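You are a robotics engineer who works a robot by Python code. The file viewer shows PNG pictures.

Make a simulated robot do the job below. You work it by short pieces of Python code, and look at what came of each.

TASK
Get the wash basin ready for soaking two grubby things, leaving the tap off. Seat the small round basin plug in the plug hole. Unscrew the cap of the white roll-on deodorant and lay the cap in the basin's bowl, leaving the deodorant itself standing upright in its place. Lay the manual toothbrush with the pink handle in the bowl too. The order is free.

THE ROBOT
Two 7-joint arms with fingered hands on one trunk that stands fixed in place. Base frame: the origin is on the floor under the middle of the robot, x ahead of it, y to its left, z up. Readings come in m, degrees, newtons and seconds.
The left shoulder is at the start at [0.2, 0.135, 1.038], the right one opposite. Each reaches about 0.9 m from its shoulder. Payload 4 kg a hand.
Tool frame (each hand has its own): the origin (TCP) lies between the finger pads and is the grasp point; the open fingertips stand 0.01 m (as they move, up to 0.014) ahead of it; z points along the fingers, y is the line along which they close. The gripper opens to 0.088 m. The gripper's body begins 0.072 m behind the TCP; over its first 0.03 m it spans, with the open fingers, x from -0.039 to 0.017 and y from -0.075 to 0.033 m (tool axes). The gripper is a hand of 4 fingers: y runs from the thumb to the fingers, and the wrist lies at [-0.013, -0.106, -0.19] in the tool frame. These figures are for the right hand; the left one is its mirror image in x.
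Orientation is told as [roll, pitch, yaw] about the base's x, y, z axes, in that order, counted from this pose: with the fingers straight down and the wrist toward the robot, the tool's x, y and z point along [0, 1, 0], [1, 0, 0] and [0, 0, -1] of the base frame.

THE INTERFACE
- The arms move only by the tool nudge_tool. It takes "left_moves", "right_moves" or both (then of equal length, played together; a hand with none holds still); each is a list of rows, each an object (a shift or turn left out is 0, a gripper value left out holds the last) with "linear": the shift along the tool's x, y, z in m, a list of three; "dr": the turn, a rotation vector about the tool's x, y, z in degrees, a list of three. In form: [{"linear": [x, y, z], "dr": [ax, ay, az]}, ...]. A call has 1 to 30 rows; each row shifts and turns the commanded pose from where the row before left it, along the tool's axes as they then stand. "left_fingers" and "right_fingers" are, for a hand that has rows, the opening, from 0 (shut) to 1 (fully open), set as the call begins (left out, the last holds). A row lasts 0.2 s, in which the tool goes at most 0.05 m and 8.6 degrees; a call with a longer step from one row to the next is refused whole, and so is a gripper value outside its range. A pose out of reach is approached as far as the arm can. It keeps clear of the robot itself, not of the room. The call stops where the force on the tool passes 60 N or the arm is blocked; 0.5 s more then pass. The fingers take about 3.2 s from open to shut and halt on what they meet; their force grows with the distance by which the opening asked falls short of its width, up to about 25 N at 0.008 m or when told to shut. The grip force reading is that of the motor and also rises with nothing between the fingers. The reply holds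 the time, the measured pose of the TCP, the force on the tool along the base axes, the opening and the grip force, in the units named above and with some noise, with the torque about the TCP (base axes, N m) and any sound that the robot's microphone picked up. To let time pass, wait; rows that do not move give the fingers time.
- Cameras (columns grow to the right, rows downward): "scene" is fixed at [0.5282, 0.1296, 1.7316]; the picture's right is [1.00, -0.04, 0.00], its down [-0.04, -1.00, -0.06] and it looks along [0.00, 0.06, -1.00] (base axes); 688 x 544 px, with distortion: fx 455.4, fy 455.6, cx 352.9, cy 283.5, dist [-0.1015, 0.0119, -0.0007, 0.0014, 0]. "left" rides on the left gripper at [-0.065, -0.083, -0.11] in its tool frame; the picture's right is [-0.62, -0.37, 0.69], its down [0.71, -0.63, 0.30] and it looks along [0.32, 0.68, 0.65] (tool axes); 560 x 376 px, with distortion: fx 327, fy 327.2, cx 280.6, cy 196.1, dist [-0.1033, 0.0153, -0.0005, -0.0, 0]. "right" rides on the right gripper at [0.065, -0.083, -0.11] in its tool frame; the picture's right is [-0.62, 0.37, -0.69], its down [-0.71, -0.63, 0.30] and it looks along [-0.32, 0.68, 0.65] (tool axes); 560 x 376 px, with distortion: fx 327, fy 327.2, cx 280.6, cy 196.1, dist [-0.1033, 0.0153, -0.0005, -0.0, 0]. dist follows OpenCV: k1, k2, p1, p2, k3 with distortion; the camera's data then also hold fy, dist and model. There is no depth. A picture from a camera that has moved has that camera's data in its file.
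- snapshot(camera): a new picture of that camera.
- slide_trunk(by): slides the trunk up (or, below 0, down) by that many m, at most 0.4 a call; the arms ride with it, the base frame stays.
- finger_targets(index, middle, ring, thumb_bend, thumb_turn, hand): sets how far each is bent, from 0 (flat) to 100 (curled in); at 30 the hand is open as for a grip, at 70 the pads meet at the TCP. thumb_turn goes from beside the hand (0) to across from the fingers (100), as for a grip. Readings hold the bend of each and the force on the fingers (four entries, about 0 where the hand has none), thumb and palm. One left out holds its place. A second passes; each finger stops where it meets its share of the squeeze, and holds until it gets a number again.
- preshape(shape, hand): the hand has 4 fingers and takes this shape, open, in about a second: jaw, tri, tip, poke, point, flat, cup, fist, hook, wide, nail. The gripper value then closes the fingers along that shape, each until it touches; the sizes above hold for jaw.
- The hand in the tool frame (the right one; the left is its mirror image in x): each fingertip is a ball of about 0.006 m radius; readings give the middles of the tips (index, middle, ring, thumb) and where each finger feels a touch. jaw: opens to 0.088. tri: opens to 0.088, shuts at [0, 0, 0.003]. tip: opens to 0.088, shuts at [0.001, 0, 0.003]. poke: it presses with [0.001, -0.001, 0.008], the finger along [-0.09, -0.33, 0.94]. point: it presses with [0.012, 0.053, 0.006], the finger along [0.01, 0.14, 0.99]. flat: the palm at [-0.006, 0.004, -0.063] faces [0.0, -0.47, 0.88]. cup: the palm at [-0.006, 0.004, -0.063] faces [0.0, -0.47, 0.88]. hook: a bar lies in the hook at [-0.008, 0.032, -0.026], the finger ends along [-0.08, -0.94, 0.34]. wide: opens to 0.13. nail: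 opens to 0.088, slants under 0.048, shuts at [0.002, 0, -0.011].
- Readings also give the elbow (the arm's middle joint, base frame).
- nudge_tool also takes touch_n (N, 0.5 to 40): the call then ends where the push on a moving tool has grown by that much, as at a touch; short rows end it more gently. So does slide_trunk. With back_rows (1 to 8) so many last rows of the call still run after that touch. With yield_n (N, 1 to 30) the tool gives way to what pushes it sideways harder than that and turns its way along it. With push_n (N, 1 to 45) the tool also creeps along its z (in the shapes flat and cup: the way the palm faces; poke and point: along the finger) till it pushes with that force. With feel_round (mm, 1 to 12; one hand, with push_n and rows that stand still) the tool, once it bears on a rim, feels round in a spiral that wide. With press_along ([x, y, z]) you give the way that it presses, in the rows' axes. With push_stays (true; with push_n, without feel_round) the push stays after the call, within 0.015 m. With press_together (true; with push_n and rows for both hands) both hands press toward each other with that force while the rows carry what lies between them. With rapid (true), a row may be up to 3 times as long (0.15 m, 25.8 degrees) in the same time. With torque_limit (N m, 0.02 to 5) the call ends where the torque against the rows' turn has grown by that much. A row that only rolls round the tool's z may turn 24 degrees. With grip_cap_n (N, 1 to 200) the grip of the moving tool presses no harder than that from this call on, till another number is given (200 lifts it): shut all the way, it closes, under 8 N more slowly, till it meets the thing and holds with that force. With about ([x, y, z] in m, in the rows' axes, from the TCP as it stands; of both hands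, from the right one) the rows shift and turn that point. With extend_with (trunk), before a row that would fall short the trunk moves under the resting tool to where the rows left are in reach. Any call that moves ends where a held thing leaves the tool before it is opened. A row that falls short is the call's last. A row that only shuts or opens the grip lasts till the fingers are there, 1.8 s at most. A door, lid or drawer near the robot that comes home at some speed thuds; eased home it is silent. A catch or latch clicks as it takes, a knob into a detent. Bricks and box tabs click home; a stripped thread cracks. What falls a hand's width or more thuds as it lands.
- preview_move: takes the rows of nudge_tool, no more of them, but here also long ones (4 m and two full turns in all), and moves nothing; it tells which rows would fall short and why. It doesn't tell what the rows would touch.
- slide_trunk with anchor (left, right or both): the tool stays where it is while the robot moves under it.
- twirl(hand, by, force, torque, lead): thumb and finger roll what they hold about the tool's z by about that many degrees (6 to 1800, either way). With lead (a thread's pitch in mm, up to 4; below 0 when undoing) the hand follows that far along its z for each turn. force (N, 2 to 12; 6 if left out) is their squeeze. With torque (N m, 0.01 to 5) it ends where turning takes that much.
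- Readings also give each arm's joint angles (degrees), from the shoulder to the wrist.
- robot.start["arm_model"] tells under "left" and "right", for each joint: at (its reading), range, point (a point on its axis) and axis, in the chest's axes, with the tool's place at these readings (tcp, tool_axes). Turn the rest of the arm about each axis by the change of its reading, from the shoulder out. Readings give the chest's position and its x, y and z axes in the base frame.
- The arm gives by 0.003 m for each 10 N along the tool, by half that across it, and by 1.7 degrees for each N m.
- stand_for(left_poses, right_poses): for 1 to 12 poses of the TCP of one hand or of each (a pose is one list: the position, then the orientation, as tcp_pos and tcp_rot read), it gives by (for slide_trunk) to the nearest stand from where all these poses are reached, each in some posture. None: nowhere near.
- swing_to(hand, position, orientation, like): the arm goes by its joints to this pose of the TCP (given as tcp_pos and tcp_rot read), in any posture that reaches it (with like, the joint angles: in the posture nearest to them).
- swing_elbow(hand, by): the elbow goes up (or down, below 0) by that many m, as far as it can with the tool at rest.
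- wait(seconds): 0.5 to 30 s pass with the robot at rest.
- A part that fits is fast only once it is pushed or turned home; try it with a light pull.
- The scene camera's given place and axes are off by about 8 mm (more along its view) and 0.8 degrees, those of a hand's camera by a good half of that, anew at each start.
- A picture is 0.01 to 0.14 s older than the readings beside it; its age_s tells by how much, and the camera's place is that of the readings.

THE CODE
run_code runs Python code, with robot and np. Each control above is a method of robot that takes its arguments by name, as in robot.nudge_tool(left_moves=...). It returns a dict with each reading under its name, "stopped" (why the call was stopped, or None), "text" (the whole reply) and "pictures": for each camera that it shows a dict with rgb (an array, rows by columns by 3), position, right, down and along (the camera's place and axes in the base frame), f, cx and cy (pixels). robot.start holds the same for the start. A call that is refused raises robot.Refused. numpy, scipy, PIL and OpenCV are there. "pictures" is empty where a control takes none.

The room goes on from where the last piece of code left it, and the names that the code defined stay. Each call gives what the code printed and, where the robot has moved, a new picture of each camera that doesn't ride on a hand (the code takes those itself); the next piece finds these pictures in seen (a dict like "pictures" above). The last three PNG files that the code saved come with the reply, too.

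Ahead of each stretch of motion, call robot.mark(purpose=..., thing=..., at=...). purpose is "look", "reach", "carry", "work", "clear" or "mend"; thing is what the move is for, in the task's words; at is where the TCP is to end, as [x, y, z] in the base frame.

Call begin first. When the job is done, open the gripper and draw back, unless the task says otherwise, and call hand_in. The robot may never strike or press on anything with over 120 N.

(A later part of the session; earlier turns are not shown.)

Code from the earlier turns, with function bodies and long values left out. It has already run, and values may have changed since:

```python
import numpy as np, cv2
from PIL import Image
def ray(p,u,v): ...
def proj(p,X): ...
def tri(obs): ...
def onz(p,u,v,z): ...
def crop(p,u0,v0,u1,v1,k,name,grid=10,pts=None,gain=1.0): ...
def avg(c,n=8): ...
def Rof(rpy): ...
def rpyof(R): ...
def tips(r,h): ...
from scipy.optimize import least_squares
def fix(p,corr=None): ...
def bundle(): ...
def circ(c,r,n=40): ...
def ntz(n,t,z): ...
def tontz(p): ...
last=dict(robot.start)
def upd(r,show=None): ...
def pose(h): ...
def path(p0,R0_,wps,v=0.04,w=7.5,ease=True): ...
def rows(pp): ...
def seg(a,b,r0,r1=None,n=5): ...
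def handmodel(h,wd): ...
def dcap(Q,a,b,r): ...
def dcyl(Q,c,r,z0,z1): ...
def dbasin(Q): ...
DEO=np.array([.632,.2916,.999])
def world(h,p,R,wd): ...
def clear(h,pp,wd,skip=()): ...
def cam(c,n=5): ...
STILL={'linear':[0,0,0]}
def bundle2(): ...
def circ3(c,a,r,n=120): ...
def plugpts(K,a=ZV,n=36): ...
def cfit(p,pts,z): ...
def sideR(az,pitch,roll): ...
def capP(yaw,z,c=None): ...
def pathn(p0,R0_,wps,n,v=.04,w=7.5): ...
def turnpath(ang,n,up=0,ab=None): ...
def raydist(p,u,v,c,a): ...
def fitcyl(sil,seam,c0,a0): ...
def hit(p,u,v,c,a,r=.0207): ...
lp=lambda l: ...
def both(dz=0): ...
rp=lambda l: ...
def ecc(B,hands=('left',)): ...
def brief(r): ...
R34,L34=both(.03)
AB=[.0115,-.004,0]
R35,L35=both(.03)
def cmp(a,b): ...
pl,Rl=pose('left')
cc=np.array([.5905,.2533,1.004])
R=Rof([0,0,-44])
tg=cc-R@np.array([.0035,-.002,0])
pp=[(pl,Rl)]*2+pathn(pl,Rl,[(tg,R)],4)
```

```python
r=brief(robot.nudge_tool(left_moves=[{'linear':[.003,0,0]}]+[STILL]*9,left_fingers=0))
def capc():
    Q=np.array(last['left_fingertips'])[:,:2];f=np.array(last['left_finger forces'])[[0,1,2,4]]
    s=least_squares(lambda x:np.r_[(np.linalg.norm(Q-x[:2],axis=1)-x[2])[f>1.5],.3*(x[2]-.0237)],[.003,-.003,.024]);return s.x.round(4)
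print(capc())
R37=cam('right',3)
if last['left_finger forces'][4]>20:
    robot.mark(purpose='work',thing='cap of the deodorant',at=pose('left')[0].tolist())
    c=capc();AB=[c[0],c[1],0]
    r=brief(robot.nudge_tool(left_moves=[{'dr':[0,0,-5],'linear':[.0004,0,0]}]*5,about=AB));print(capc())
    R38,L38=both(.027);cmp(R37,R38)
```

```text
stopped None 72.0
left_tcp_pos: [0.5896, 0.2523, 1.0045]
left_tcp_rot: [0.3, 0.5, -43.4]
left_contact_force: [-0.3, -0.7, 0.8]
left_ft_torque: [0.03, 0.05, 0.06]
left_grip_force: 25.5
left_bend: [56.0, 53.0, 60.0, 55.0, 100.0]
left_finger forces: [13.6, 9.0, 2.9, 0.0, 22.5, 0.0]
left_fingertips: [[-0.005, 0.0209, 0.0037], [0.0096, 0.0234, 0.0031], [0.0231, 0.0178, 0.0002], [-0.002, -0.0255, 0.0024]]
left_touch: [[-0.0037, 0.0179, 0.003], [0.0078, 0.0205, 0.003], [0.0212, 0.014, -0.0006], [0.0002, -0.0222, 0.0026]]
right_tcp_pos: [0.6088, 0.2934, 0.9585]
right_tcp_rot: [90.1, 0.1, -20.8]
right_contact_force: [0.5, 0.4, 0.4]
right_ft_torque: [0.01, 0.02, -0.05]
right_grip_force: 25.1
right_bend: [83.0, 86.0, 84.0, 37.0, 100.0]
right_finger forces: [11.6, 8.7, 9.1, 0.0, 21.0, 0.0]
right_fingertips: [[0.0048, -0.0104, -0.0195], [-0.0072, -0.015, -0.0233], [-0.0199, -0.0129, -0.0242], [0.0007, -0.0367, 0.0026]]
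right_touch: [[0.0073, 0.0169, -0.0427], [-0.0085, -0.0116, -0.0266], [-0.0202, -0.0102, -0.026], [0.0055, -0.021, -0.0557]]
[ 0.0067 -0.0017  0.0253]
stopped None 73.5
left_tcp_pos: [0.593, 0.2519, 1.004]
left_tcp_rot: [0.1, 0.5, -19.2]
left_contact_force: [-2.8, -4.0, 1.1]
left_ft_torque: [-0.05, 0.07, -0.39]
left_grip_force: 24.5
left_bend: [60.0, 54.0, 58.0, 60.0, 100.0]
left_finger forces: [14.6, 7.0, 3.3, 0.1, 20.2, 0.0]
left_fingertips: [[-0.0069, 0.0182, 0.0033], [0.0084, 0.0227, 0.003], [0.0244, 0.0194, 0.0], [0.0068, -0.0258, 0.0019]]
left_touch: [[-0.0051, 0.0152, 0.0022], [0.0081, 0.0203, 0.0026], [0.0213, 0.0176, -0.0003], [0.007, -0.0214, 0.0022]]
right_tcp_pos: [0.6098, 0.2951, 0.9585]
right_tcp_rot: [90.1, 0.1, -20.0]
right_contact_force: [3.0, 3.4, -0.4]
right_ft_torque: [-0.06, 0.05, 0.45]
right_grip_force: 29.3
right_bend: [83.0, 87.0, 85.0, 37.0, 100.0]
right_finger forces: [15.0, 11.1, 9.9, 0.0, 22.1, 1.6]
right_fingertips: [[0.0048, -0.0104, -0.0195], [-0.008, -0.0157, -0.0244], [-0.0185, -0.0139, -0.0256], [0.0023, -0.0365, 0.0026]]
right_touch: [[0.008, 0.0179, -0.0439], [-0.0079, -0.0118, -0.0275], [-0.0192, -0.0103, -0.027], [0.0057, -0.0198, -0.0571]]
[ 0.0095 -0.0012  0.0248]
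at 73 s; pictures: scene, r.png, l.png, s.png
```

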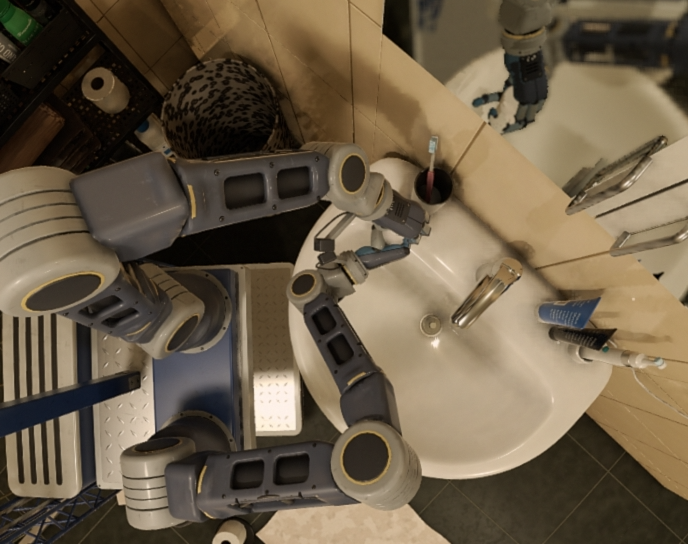

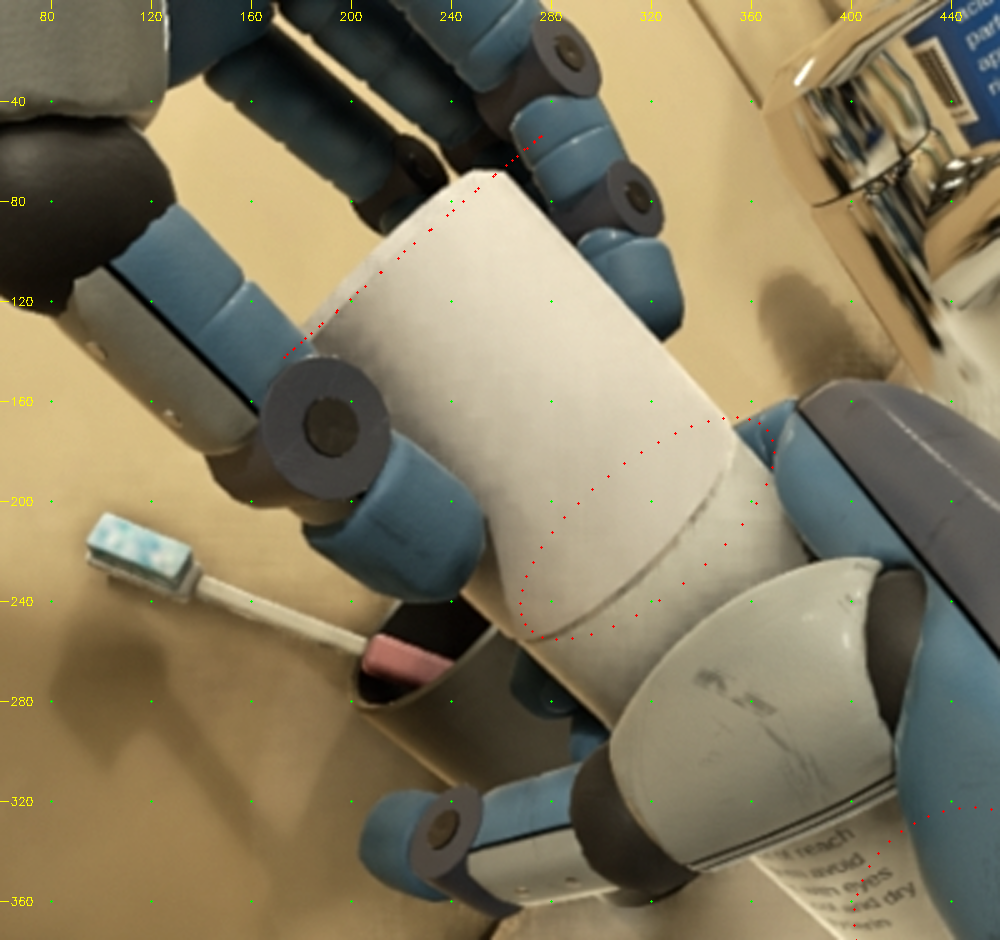

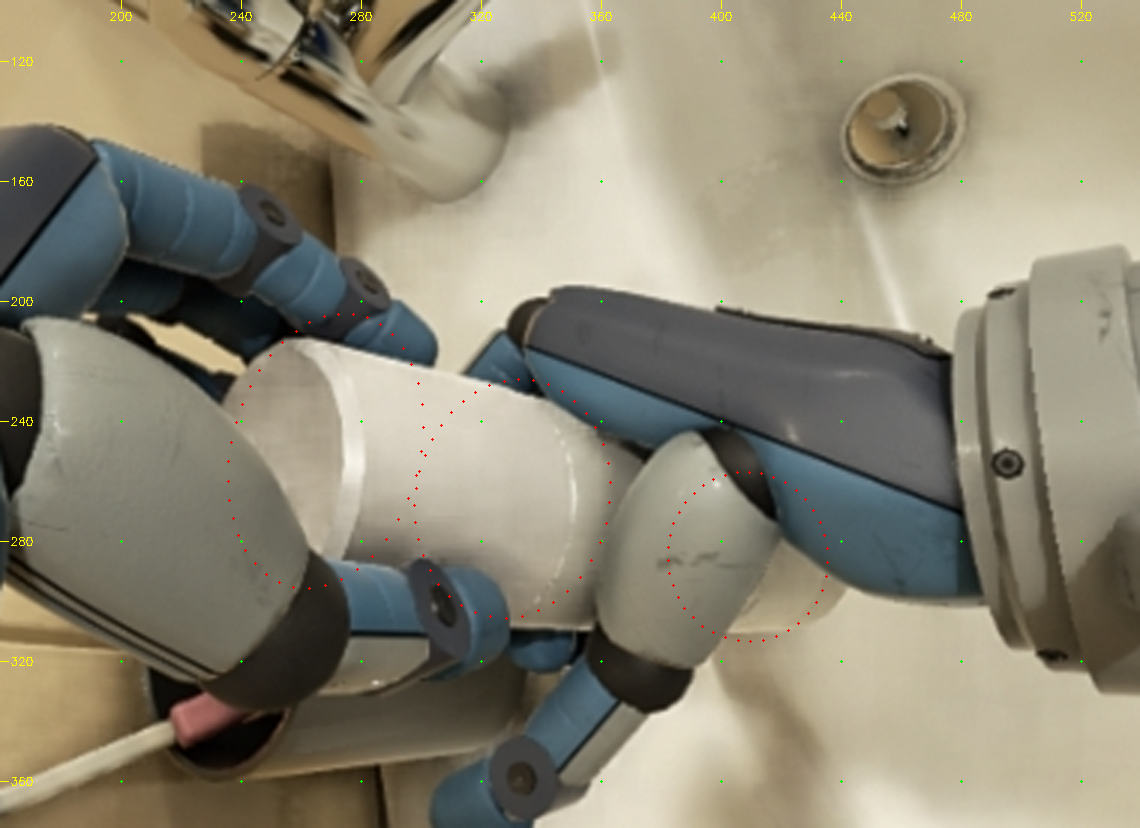

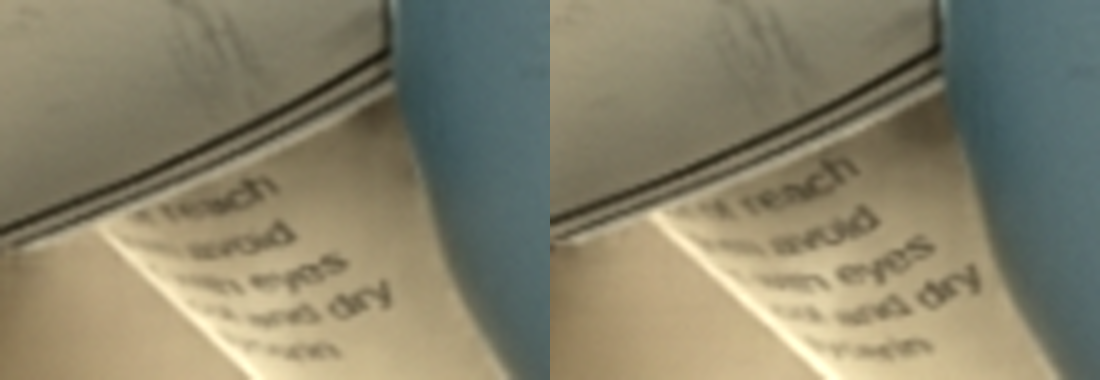

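```python
c=capc();AB=[c[0],c[1],0]
r=brief(robot.nudge_tool(left_moves=[{'dr':[0,0,-5],'linear':[.0003,0,0]}]*3,about=AB));print(capc())
R39,L39=both(.027);cmp(R38,R39)
```

```text
stopped None 74.6
left_tcp_pos: [0.5959, 0.2511, 1.0043]
left_tcp_rot: [0.2, 0.6, -4.6]
left_contact_force: [-3.6, -4.3, 2.1]
left_ft_torque: [-0.07, 0.2, -0.6]
left_grip_force: 25.2
left_bend: [62.0, 55.0, 58.0, 60.0, 100.0]
left_finger forces: [15.9, 6.9, 4.5, 0.0, 22.2, 0.0]
left_fingertips: [[-0.0073, 0.0159, 0.0031], [0.0084, 0.0227, 0.003], [0.0244, 0.0194, 0.0], [0.0038, -0.0254, 0.0025]]
left_touch: [[-0.0051, 0.0135, 0.0034], [0.0084, 0.0193, 0.0035], [0.0211, 0.0167, 0.0], [0.0038, -0.022, 0.003]]
right_tcp_pos: [0.6099, 0.2954, 0.9585]
right_tcp_rot: [89.9, 0.1, -19.3]
right_contact_force: [4.3, 5.2, -0.3]
right_ft_torque: [-0.03, -0.04, 0.7]
right_grip_force: 32.2
right_bend: [83.0, 88.0, 85.0, 38.0, 100.0]
right_finger forces: [13.3, 15.7, 9.7, 0.1, 19.5, 6.6]
right_fingertips: [[0.0043, -0.0113, -0.0198], [-0.0102, -0.0165, -0.0259], [-0.0188, -0.0145, -0.0261], [0.0023, -0.0365, 0.0026]]
right_touch: [[0.0074, 0.0182, -0.0416], [-0.0077, -0.0126, -0.0282], [-0.0254, 0.0158, -0.048], [0.0058, -0.021, -0.0562]]
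[ 0.0107 -0.0016  0.0248]
at 75 s; pictures: scene, r.png, l.png, s.png
```

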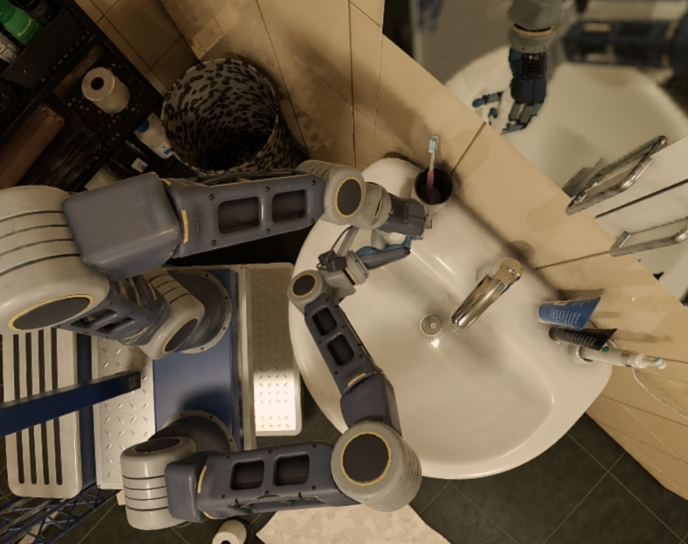

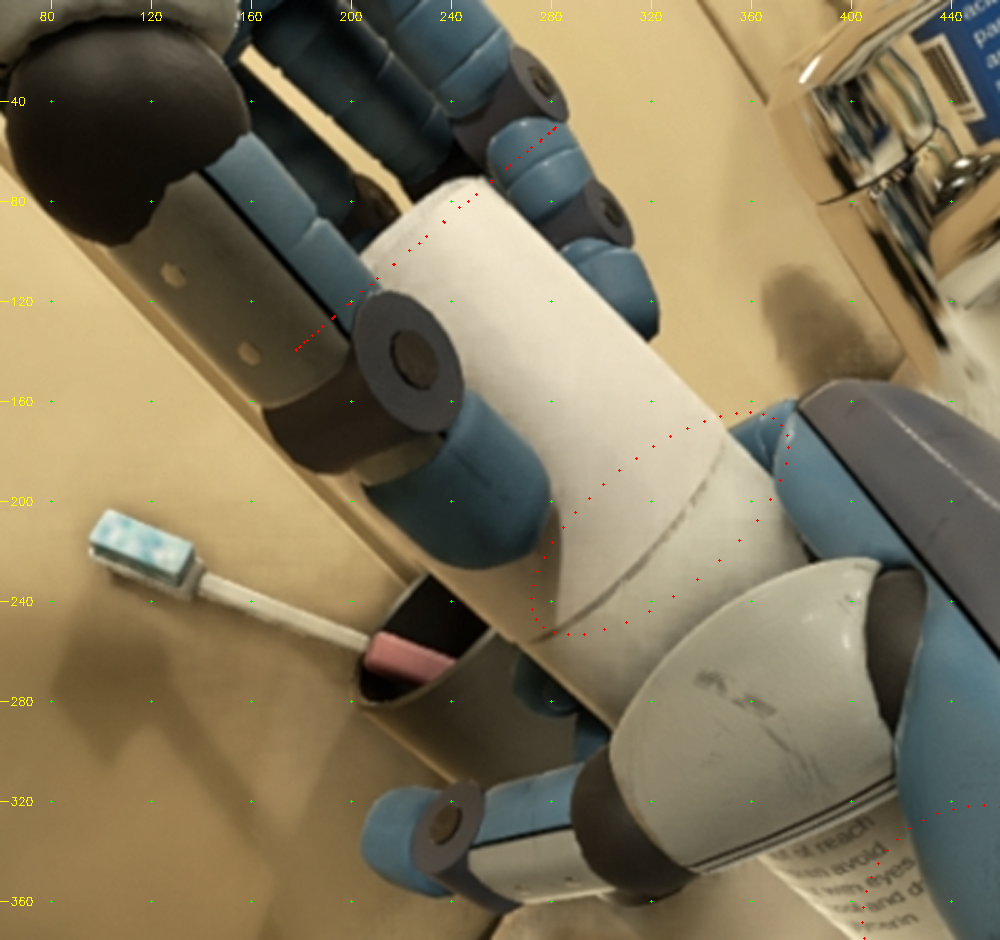

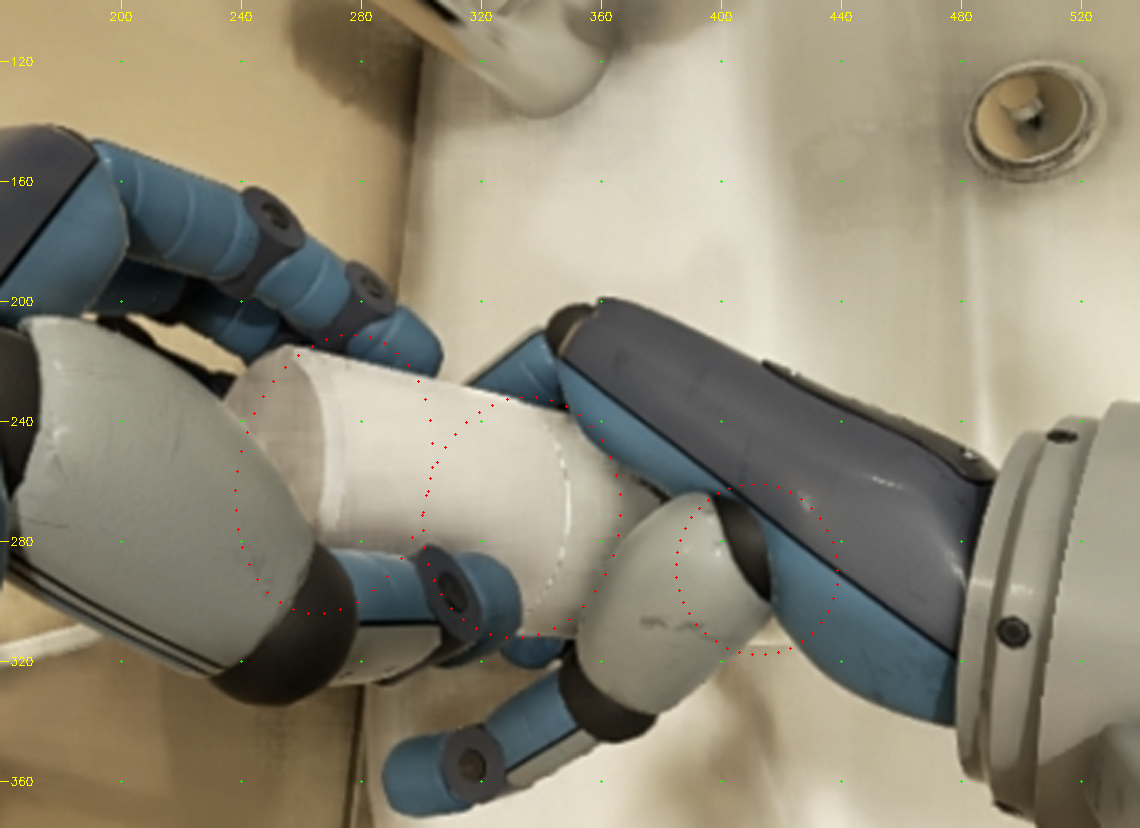

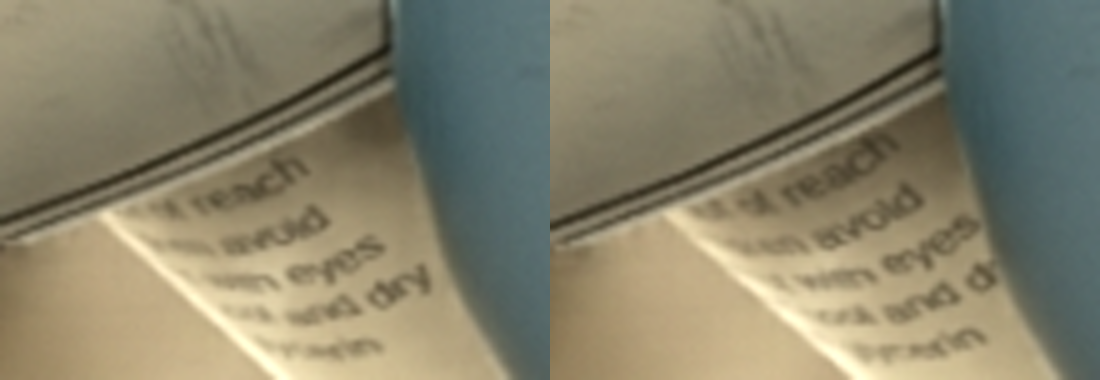

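```python
c=capc();AB=[c[0],c[1],0]
r=brief(robot.nudge_tool(left_moves=[{'dr':[0,0,-5],'linear':[-.0002,-.0005,0]}]*3,about=AB));print(capc())
R40,L40=both(.027);cmp(R39,R40)
```

```text
stopped None 75.6
left_tcp_pos: [0.5987, 0.2503, 1.0049]
left_tcp_rot: [0.3, 0.9, 10.0]
left_contact_force: [-2.6, -3.3, -0.1]
left_ft_torque: [-0.08, 0.25, -0.6]
left_grip_force: 24.7
left_bend: [62.0, 54.0, 57.0, 60.0, 100.0]
left_finger forces: [16.1, 8.0, 4.4, 0.0, 23.3, 0.0]
left_fingertips: [[-0.0073, 0.0159, 0.0031], [0.0084, 0.0227, 0.003], [0.0243, 0.0197, 0.0003], [0.0006, -0.0247, 0.002]]
left_touch: [[-0.0049, 0.0147, 0.0029], [0.0078, 0.0203, 0.0029], [0.0216, 0.0185, 0.0002], [0.0026, -0.022, 0.0028]]
right_tcp_pos: [0.6094, 0.2948, 0.9589]
right_tcp_rot: [90.2, -0.2, -19.4]
right_contact_force: [2.4, 2.3, 0.5]
right_ft_torque: [0.01, -0.2, 0.65]
right_grip_force: 35.2
right_bend: [83.0, 88.0, 85.0, 35.0, 100.0]
right_finger forces: [12.4, 17.6, 10.1, 0.1, 22.6, 7.6]
right_fingertips: [[0.004, -0.0099, -0.0191], [-0.0079, -0.0174, -0.0268], [-0.0185, -0.0158, -0.0275], [0.0007, -0.0374, 0.0027]]
right_touch: [[0.0076, 0.0177, -0.0419], [-0.0077, -0.0124, -0.0285], [-0.0258, 0.0166, -0.0469], [0.0056, -0.0218, -0.0548]]
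[ 0.0108 -0.0018  0.0251]
at 76 s; pictures: scene, r.png, l.png, s.png
```

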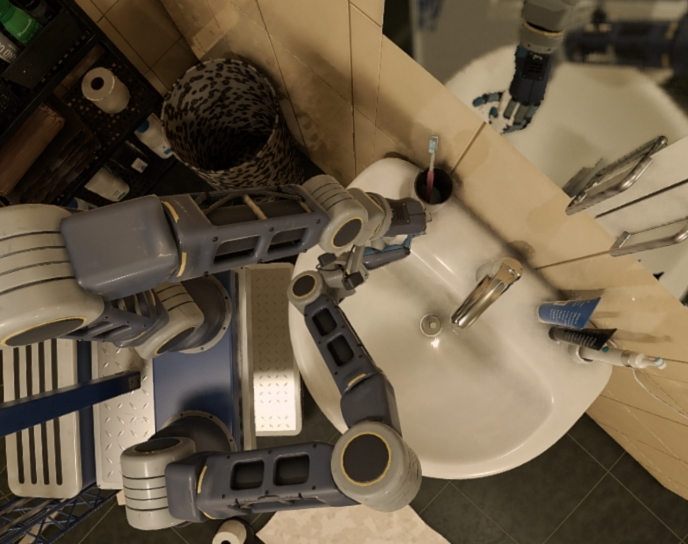

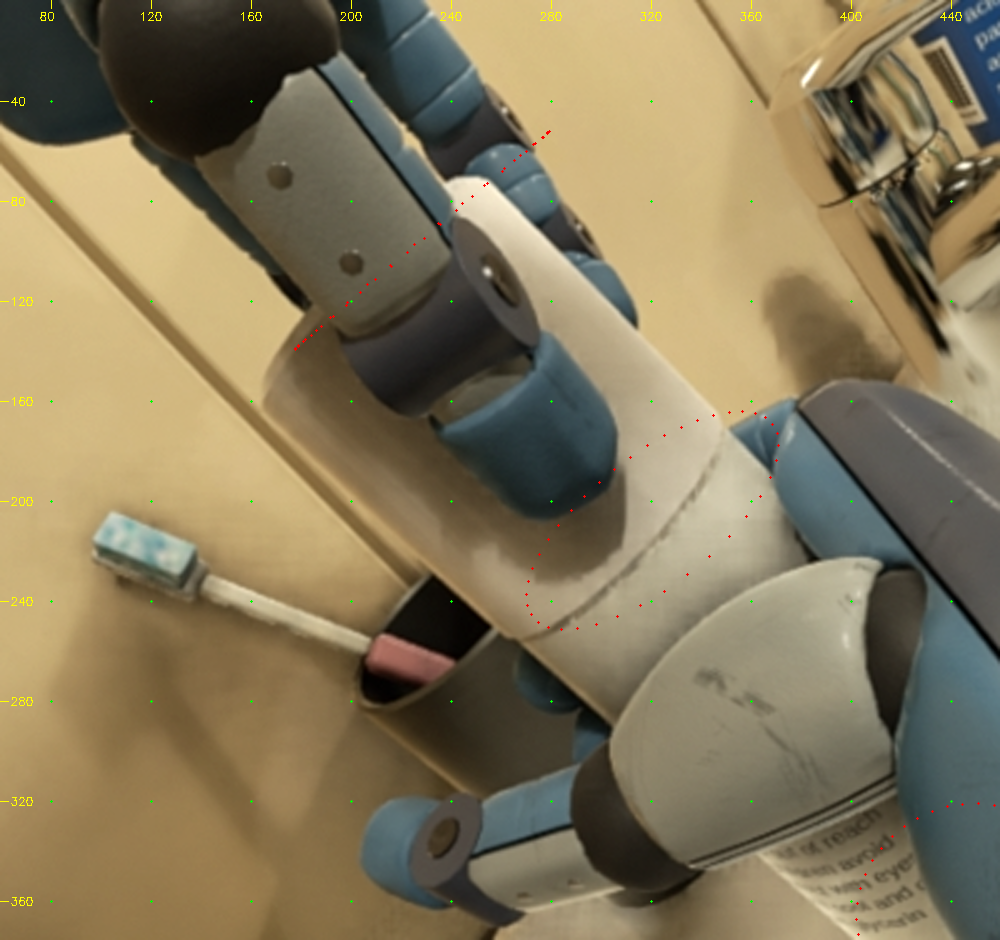

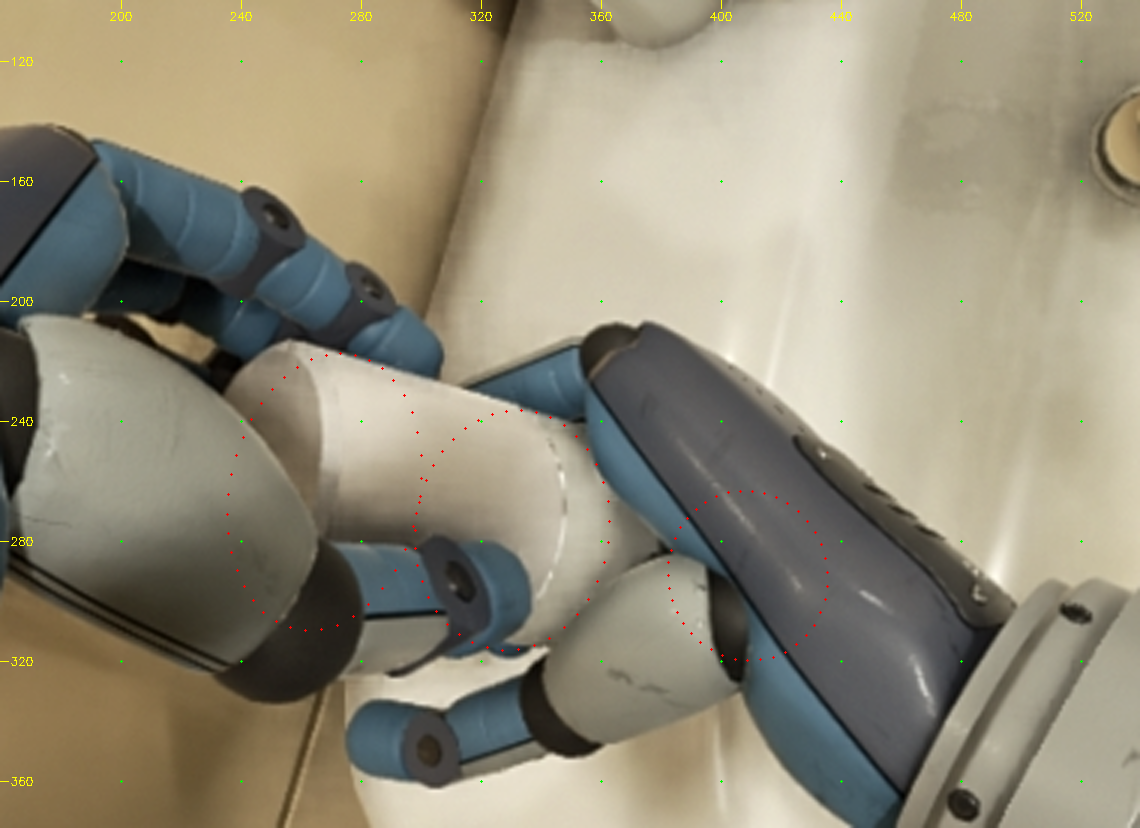

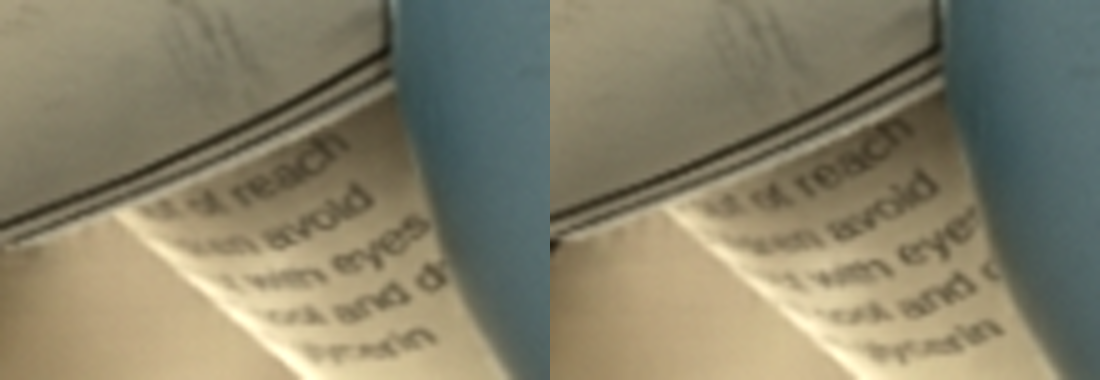

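```python
c=capc();AB=[c[0],c[1],0]
r=brief(robot.nudge_tool(left_moves=[{'dr':[0,0,-6],'linear':[0,-.0003,0]}]*4,about=AB));print(capc())
R41,L41=both(.027);cmp(R40,R41)
```

```text
stopped None 76.9
left_tcp_pos: [0.6013, 0.2553, 1.0042]
left_tcp_rot: [0.2, 0.6, 35.7]
left_contact_force: [-1.9, -1.8, 0.9]
left_ft_torque: [-0.17, 0.24, 0.05]
left_grip_force: 25.1
left_bend: [58.0, 56.0, 63.0, 55.0, 95.0]
left_finger forces: [12.4, 10.7, 5.6, 0.0, 26.8, 0.0]
left_fingertips: [[-0.0039, 0.0186, 0.003], [0.0108, 0.0215, 0.0023], [0.0225, 0.0152, -0.0005], [-0.0102, -0.0221, 0.0017]]
left_touch: [[-0.0031, 0.0159, 0.0031], [0.0102, 0.0179, 0.003], [0.0208, 0.0119, -0.0012], [-0.0079, -0.0187, 0.0028]]
right_tcp_pos: [0.6087, 0.2948, 0.9587]
right_tcp_rot: [90.5, -0.1, -20.6]
right_contact_force: [1.6, 0.7, -0.1]
right_ft_torque: [0.21, -0.17, -0.01]
right_grip_force: 28.5
right_bend: [83.0, 87.0, 85.0, 35.0, 100.0]
right_finger forces: [12.1, 13.9, 9.4, 0.0, 18.1, 3.7]
right_fingertips: [[0.004, -0.0099, -0.0191], [-0.0082, -0.017, -0.0263], [-0.0186, -0.0147, -0.026], [0.0001, -0.0384, 0.0025]]
right_touch: [[0.008, 0.0186, -0.0419], [-0.0077, -0.0133, -0.0283], [-0.0251, 0.0152, -0.0475], [0.0059, -0.0208, -0.056]]
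[ 0.0066 -0.0036  0.0249]
at 77 s; pictures: scene, r.png, l.png, s.png
```

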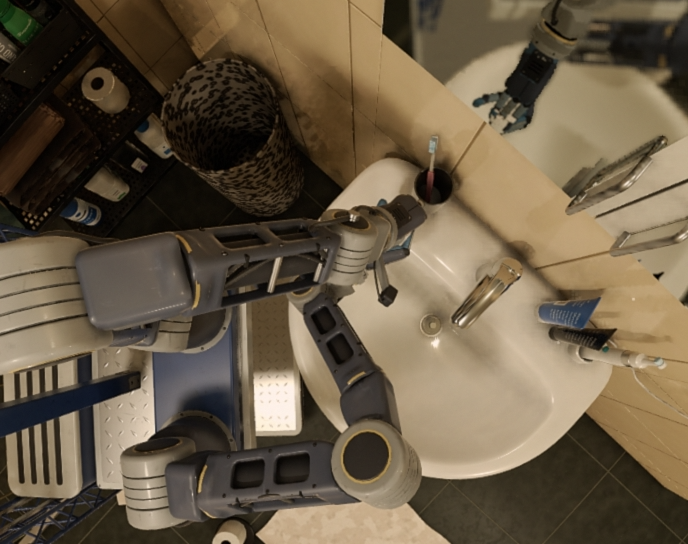

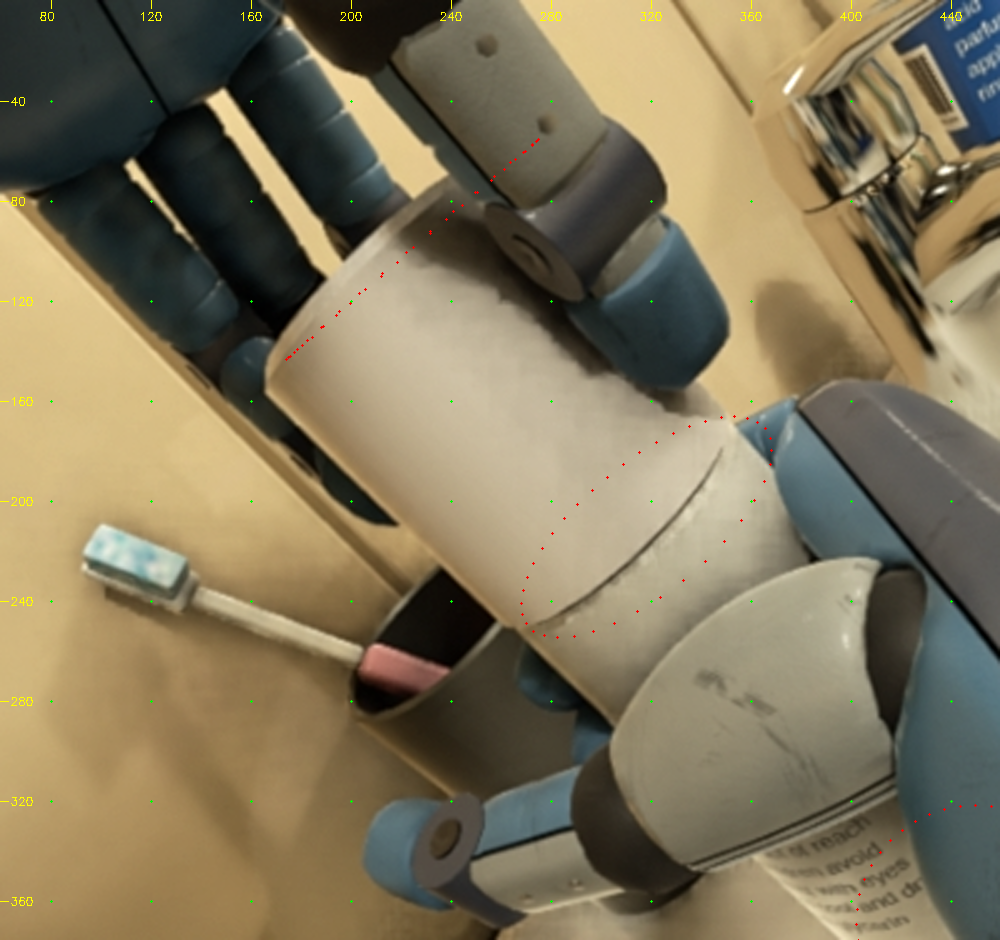

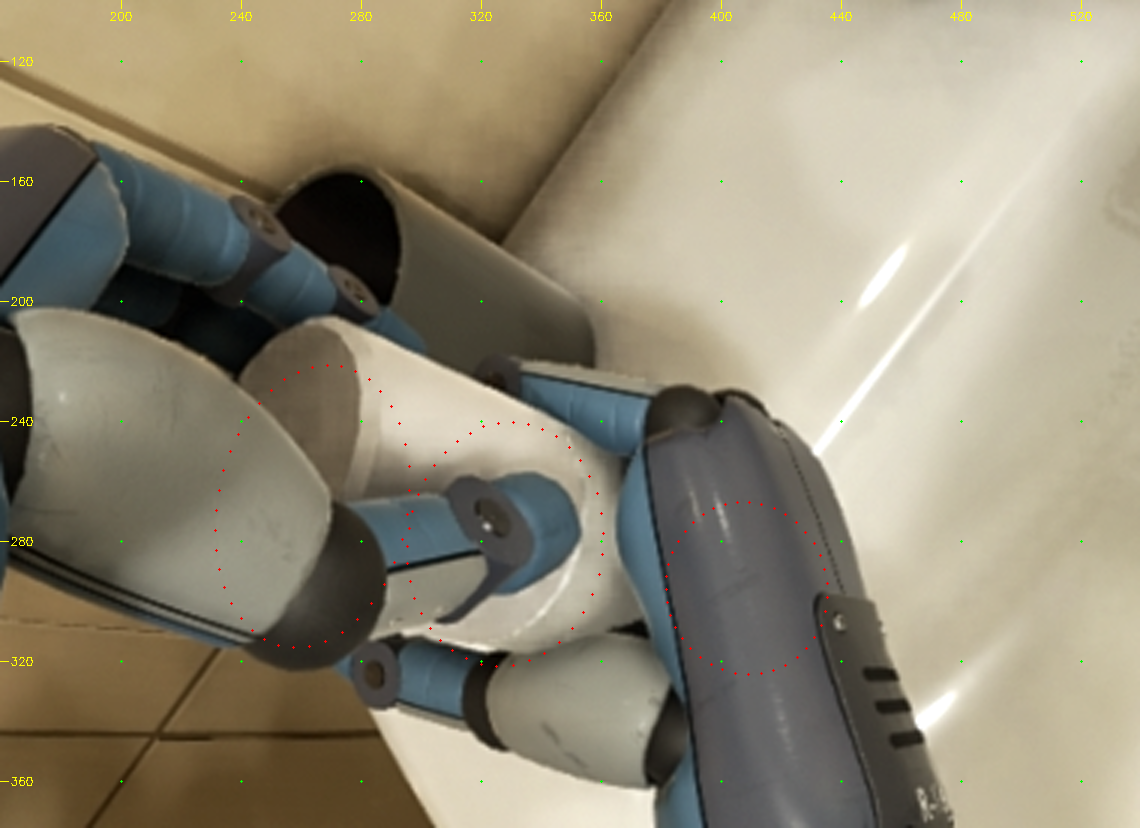

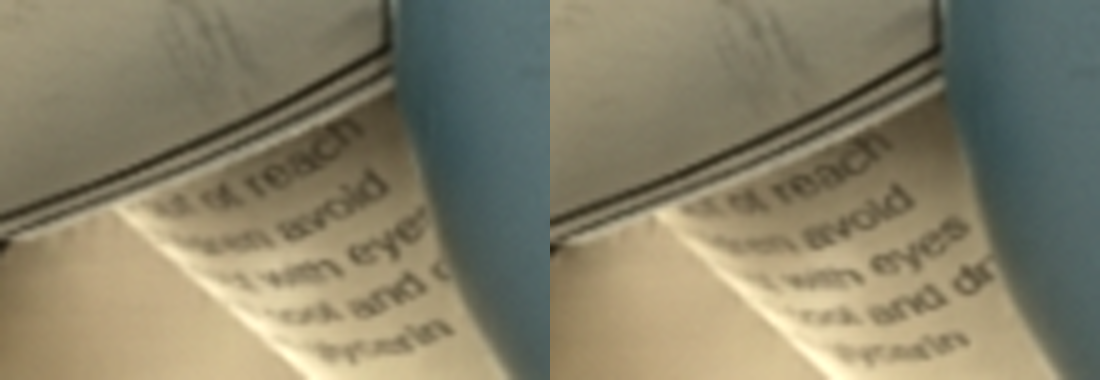

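```python
robot.mark(purpose='carry',thing='white roll-on deodorant',at=[.631,.283,.978])
r=brief(robot.nudge_tool(right_moves=[STILL],right_fingers=.66));print(capc())
R42,L42=both(.027)
```

```text
stopped None 78.7
left_tcp_pos: [0.6019, 0.2549, 1.0038]
left_tcp_rot: [0.5, 0.1, 35.5]
left_contact_force: [0.7, 0.5, -1.4]
left_ft_torque: [0.03, -0.02, -0.03]
left_grip_force: 17.3
left_bend: [62.0, 55.0, 57.0, 60.0, 100.0]
left_finger forces: [5.1, 6.8, 5.3, 0.0, 15.3, 0.1]
left_fingertips: [[-0.005, 0.0157, 0.0028], [0.0091, 0.0231, 0.0041], [0.0234, 0.0216, -0.0007], [0.0037, -0.0266, 0.0016]]
left_touch: [[-0.0025, 0.013, 0.0035], [0.008, 0.0192, 0.0037], [0.0215, 0.019, -0.0003], [0.0043, -0.0228, 0.0031]]
right_tcp_pos: [0.6082, 0.2944, 0.9588]
right_tcp_rot: [90.1, 0.1, -20.8]
right_contact_force: [0.1, -0.4, 0.1]
right_ft_torque: [0.03, -0.02, 0.05]
right_grip_force: 0.1
right_bend: [44.0, 44.0, 44.0, 45.0, 99.0]
right_finger forces: [0.1, 0.0, 0.0, 0.1, 0.0, 0.0]
right_fingertips: [[0.0048, 0.0337, 0.0027], [-0.0086, 0.0347, 0.0029], [-0.0235, 0.0344, -0.0003], [0.001, -0.0364, 0.0015]]
[ 0.0135 -0.0025  0.0259]
at 79 s; pictures: scene, r.png, l.png
```

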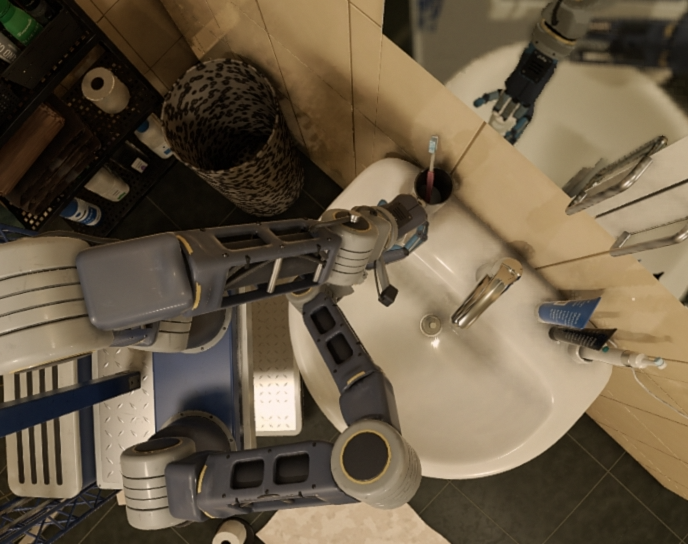

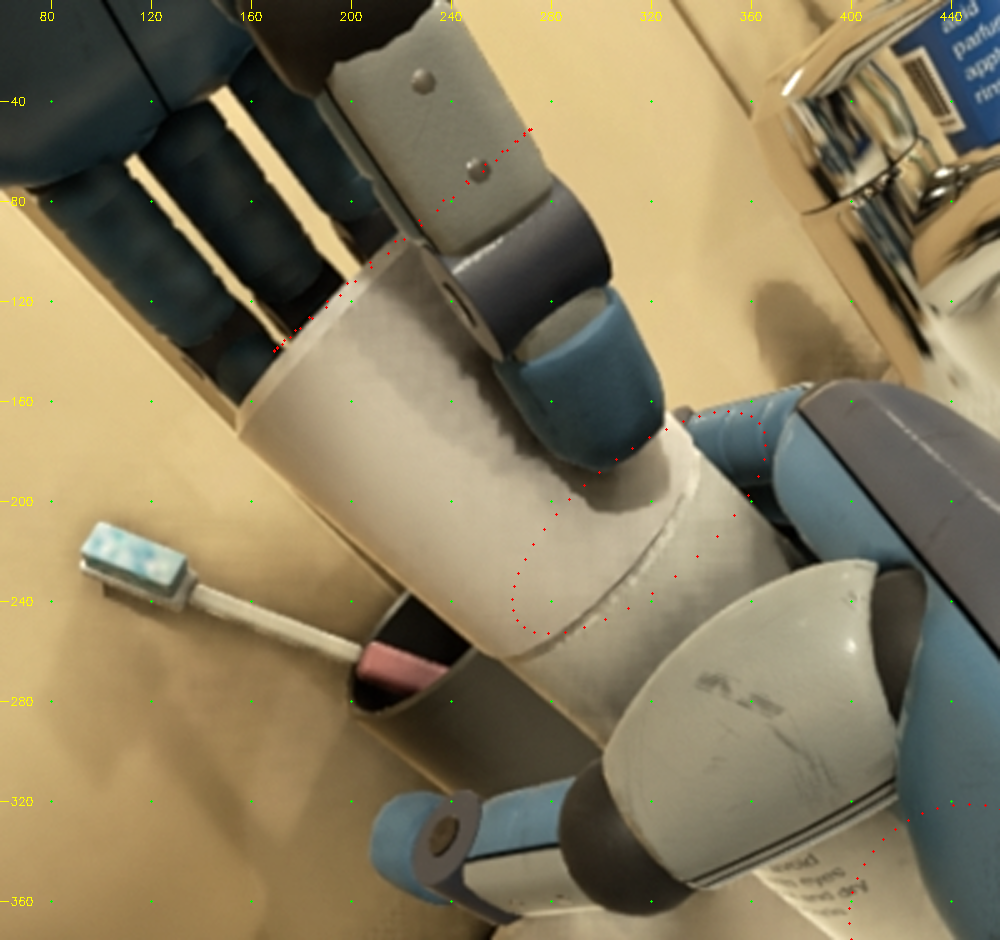

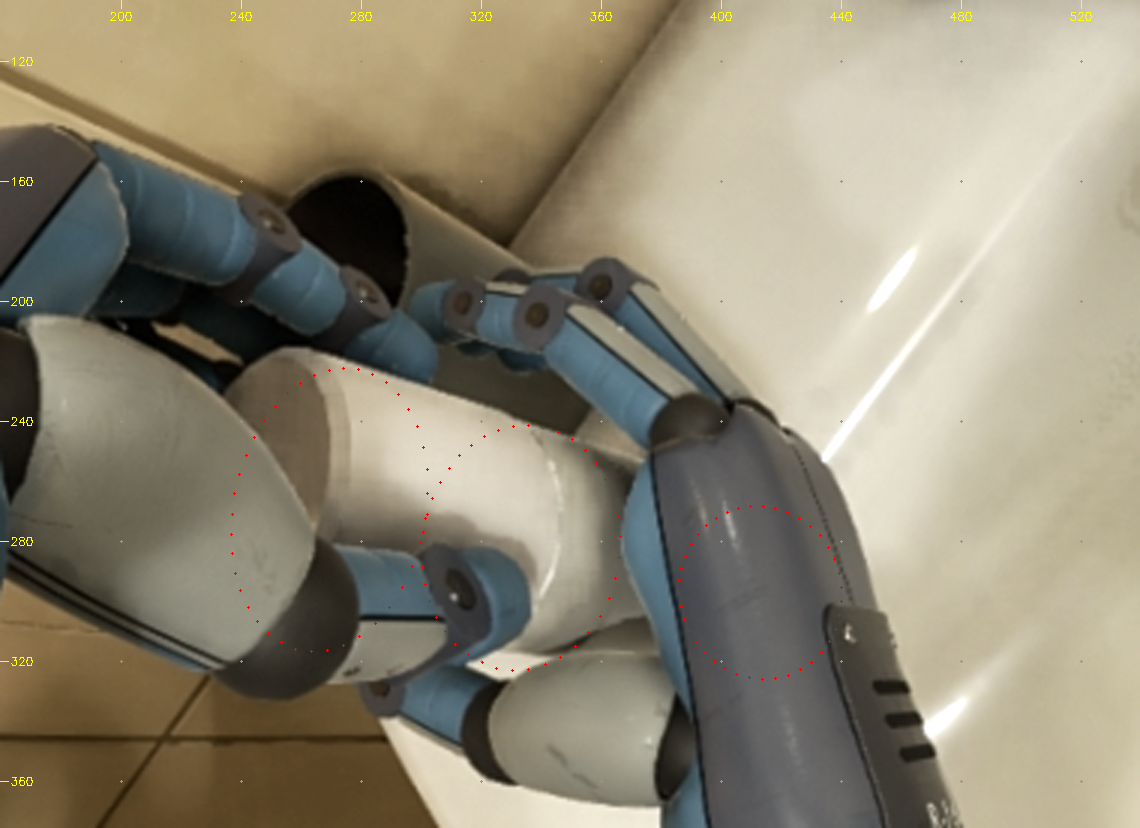

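```python
def fitcyl2(sil,seam,c0,a0,pc=None,rad=.0209):
    def f(x):
        c=x[:3];a=np.r_[x[3:5],1];a/=np.linalg.norm(a);res=[]
        for k_,(p,pts) in enumerate(sil):
            res+=[raydist(p,u,v,c+(x[5:8] if p['cam']=='right' else 0),a)-rad for u,v in pts]
        for p,pts in seam:
            cc_=c+(x[5:8] if p['cam']=='right' else 0)
            res+=[.7*(hit(p,u,v,cc_,a,rad)-cc_)@a for u,v in pts]
        res+=list(x[5:8]*.25)
        if pc is not None: e=pc-c;res+=list(.4*(e-a*(e@a)))
        return res
    s=least_squares(f,np.r_[c0,a0[0]/a0[2],a0[1]/a0[2],0,0,0],x_scale=.01,loss='soft_l1',f_scale=.0005);a=np.r_[s.x[3:5],1];a/=np.linalg.norm(a)
    print('seam c',s.x[:3].round(4),'axis',a.round(3),'tilt',np.degrees(np.arccos(a[2])).round(1),'off',s.x[5:].round(4),'res',(s.fun*1000).round(1));return s.x[:3],a
pl,Rl=pose('left');pc=pl+Rl@np.array([.0125,-.003,.003]);print(pc)
c42,a42=fitcyl2([(fix(R42),rp([(245,438),(350,535),(470,640),(600,748),(760,872),(840,935),(690,438),(740,500),(785,555)])),(fix(L42),lp([(330,355),(430,385),(540,424),(600,446),(580,632),(630,620)]))],[(fix(R42),rp([(560,635),(620,582),(680,503)])),(fix(L42),lp([(555,480),(558,530),(540,600)]))],[.59,.26,.98],[.1,.1,1],pc)
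pts=np.vstack([circ3(c42+a42*s,a42,.0209,30) for s in (.043,0,-.101)])
crop(fix(R42),60,0,460,376,2.5,'r.png',grid=40,pts=pts,gain=1.3)
crop(fix(L42),160,100,540,376,3,'l.png',grid=40,pts=pts,gain=1.3)
```

```text
[0.59217984 0.26335233 1.00091444]
seam c [0.5956 0.2635 0.9821] axis [-0.086  0.036  0.996] tilt 5.3 off [ 0.0007  0.0002 -0.0008] res [-0.6  0.   0.4  0.5 -0.3 -0.5  0.3 -0.1 -0.4  2.2  0.9 -2.2 -4.3 -0.1
 -1.8 -0.3  0.2 -0.   0.2  0.4 -0.8  0.2  0.1 -0.2 -0.7 -0.3 -0.1]
at 79 s; pictures: r.png, l.png
```

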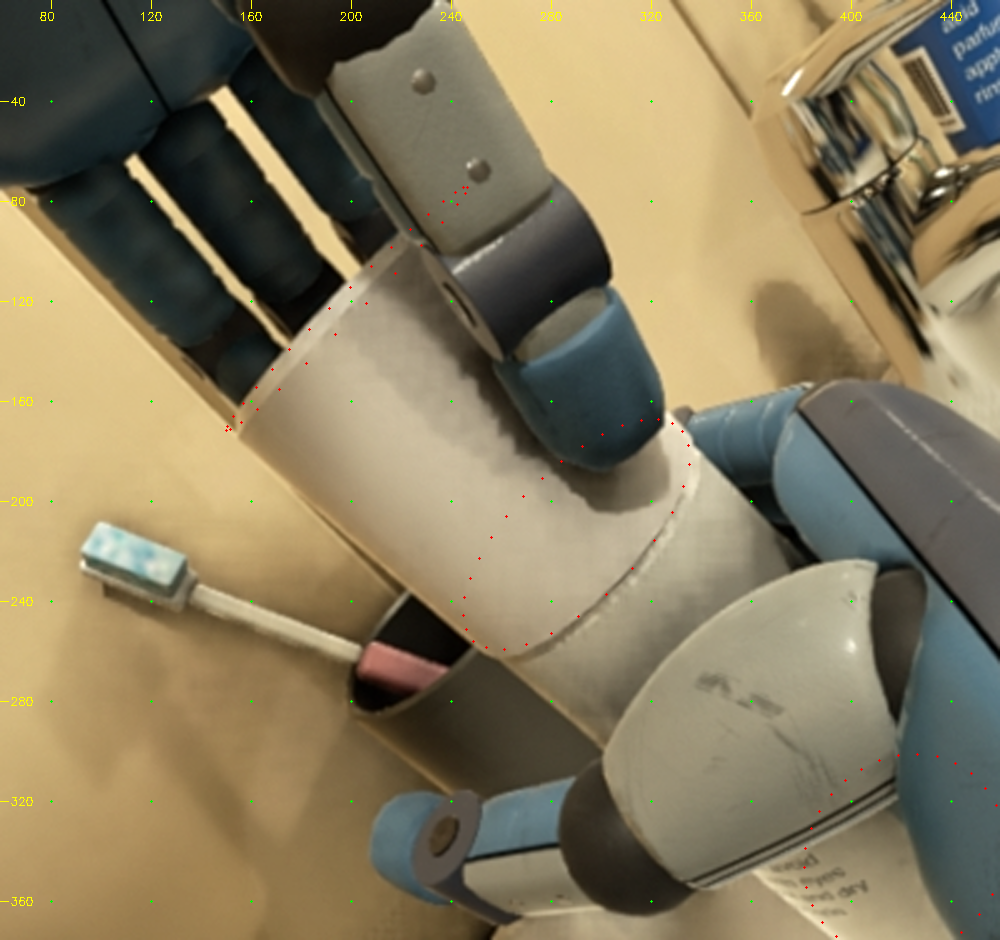

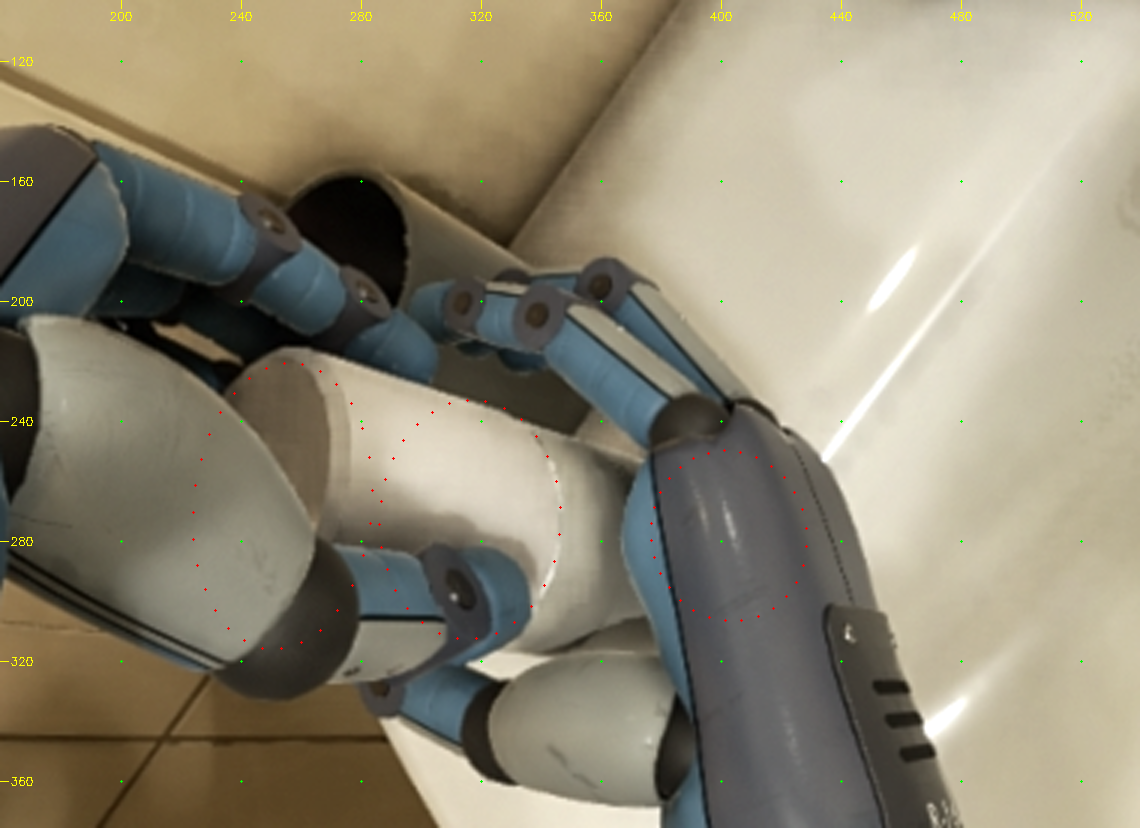

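```python
c42,a42=fitcyl2([(fix(R42),rp([(245,438),(350,535),(470,640),(600,748),(760,872),(840,935),(690,438),(740,500),(785,555)])),(fix(L42),lp([(330,355),(430,385),(540,424),(600,446)]))],[(fix(R42),rp([(560,635),(620,582),(680,503)])),(fix(L42),lp([(555,480),(558,530),(540,600)]))],[.59,.26,.98],[.1,.1,1],pc)
pts=np.vstack([circ3(c42+a42*s,a42,.0209,30) for s in (.042,0,-.101)])
crop(fix(R42),60,0,460,376,2.5,'r.png',grid=40,pts=pts,gain=1.3)
crop(fix(L42),160,100,540,376,3,'l.png',grid=40,pts=pts,gain=1.3)
```

```text
seam c [0.5939 0.2621 0.9823] axis [0.031 0.12  0.992] tilt 7.1 off [ 0.0027  0.0016 -0.0037] res [-0.6  0.   0.4  0.4 -0.4 -0.6  0.4 -0.6 -1.5  0.2  0.6  0.1 -0.4 -0.
  0.  -0.1  0.3  0.3 -0.4  0.7  0.4 -0.9 -0.9 -0.4  0.1]
at 79 s; pictures: r.png, l.png
```

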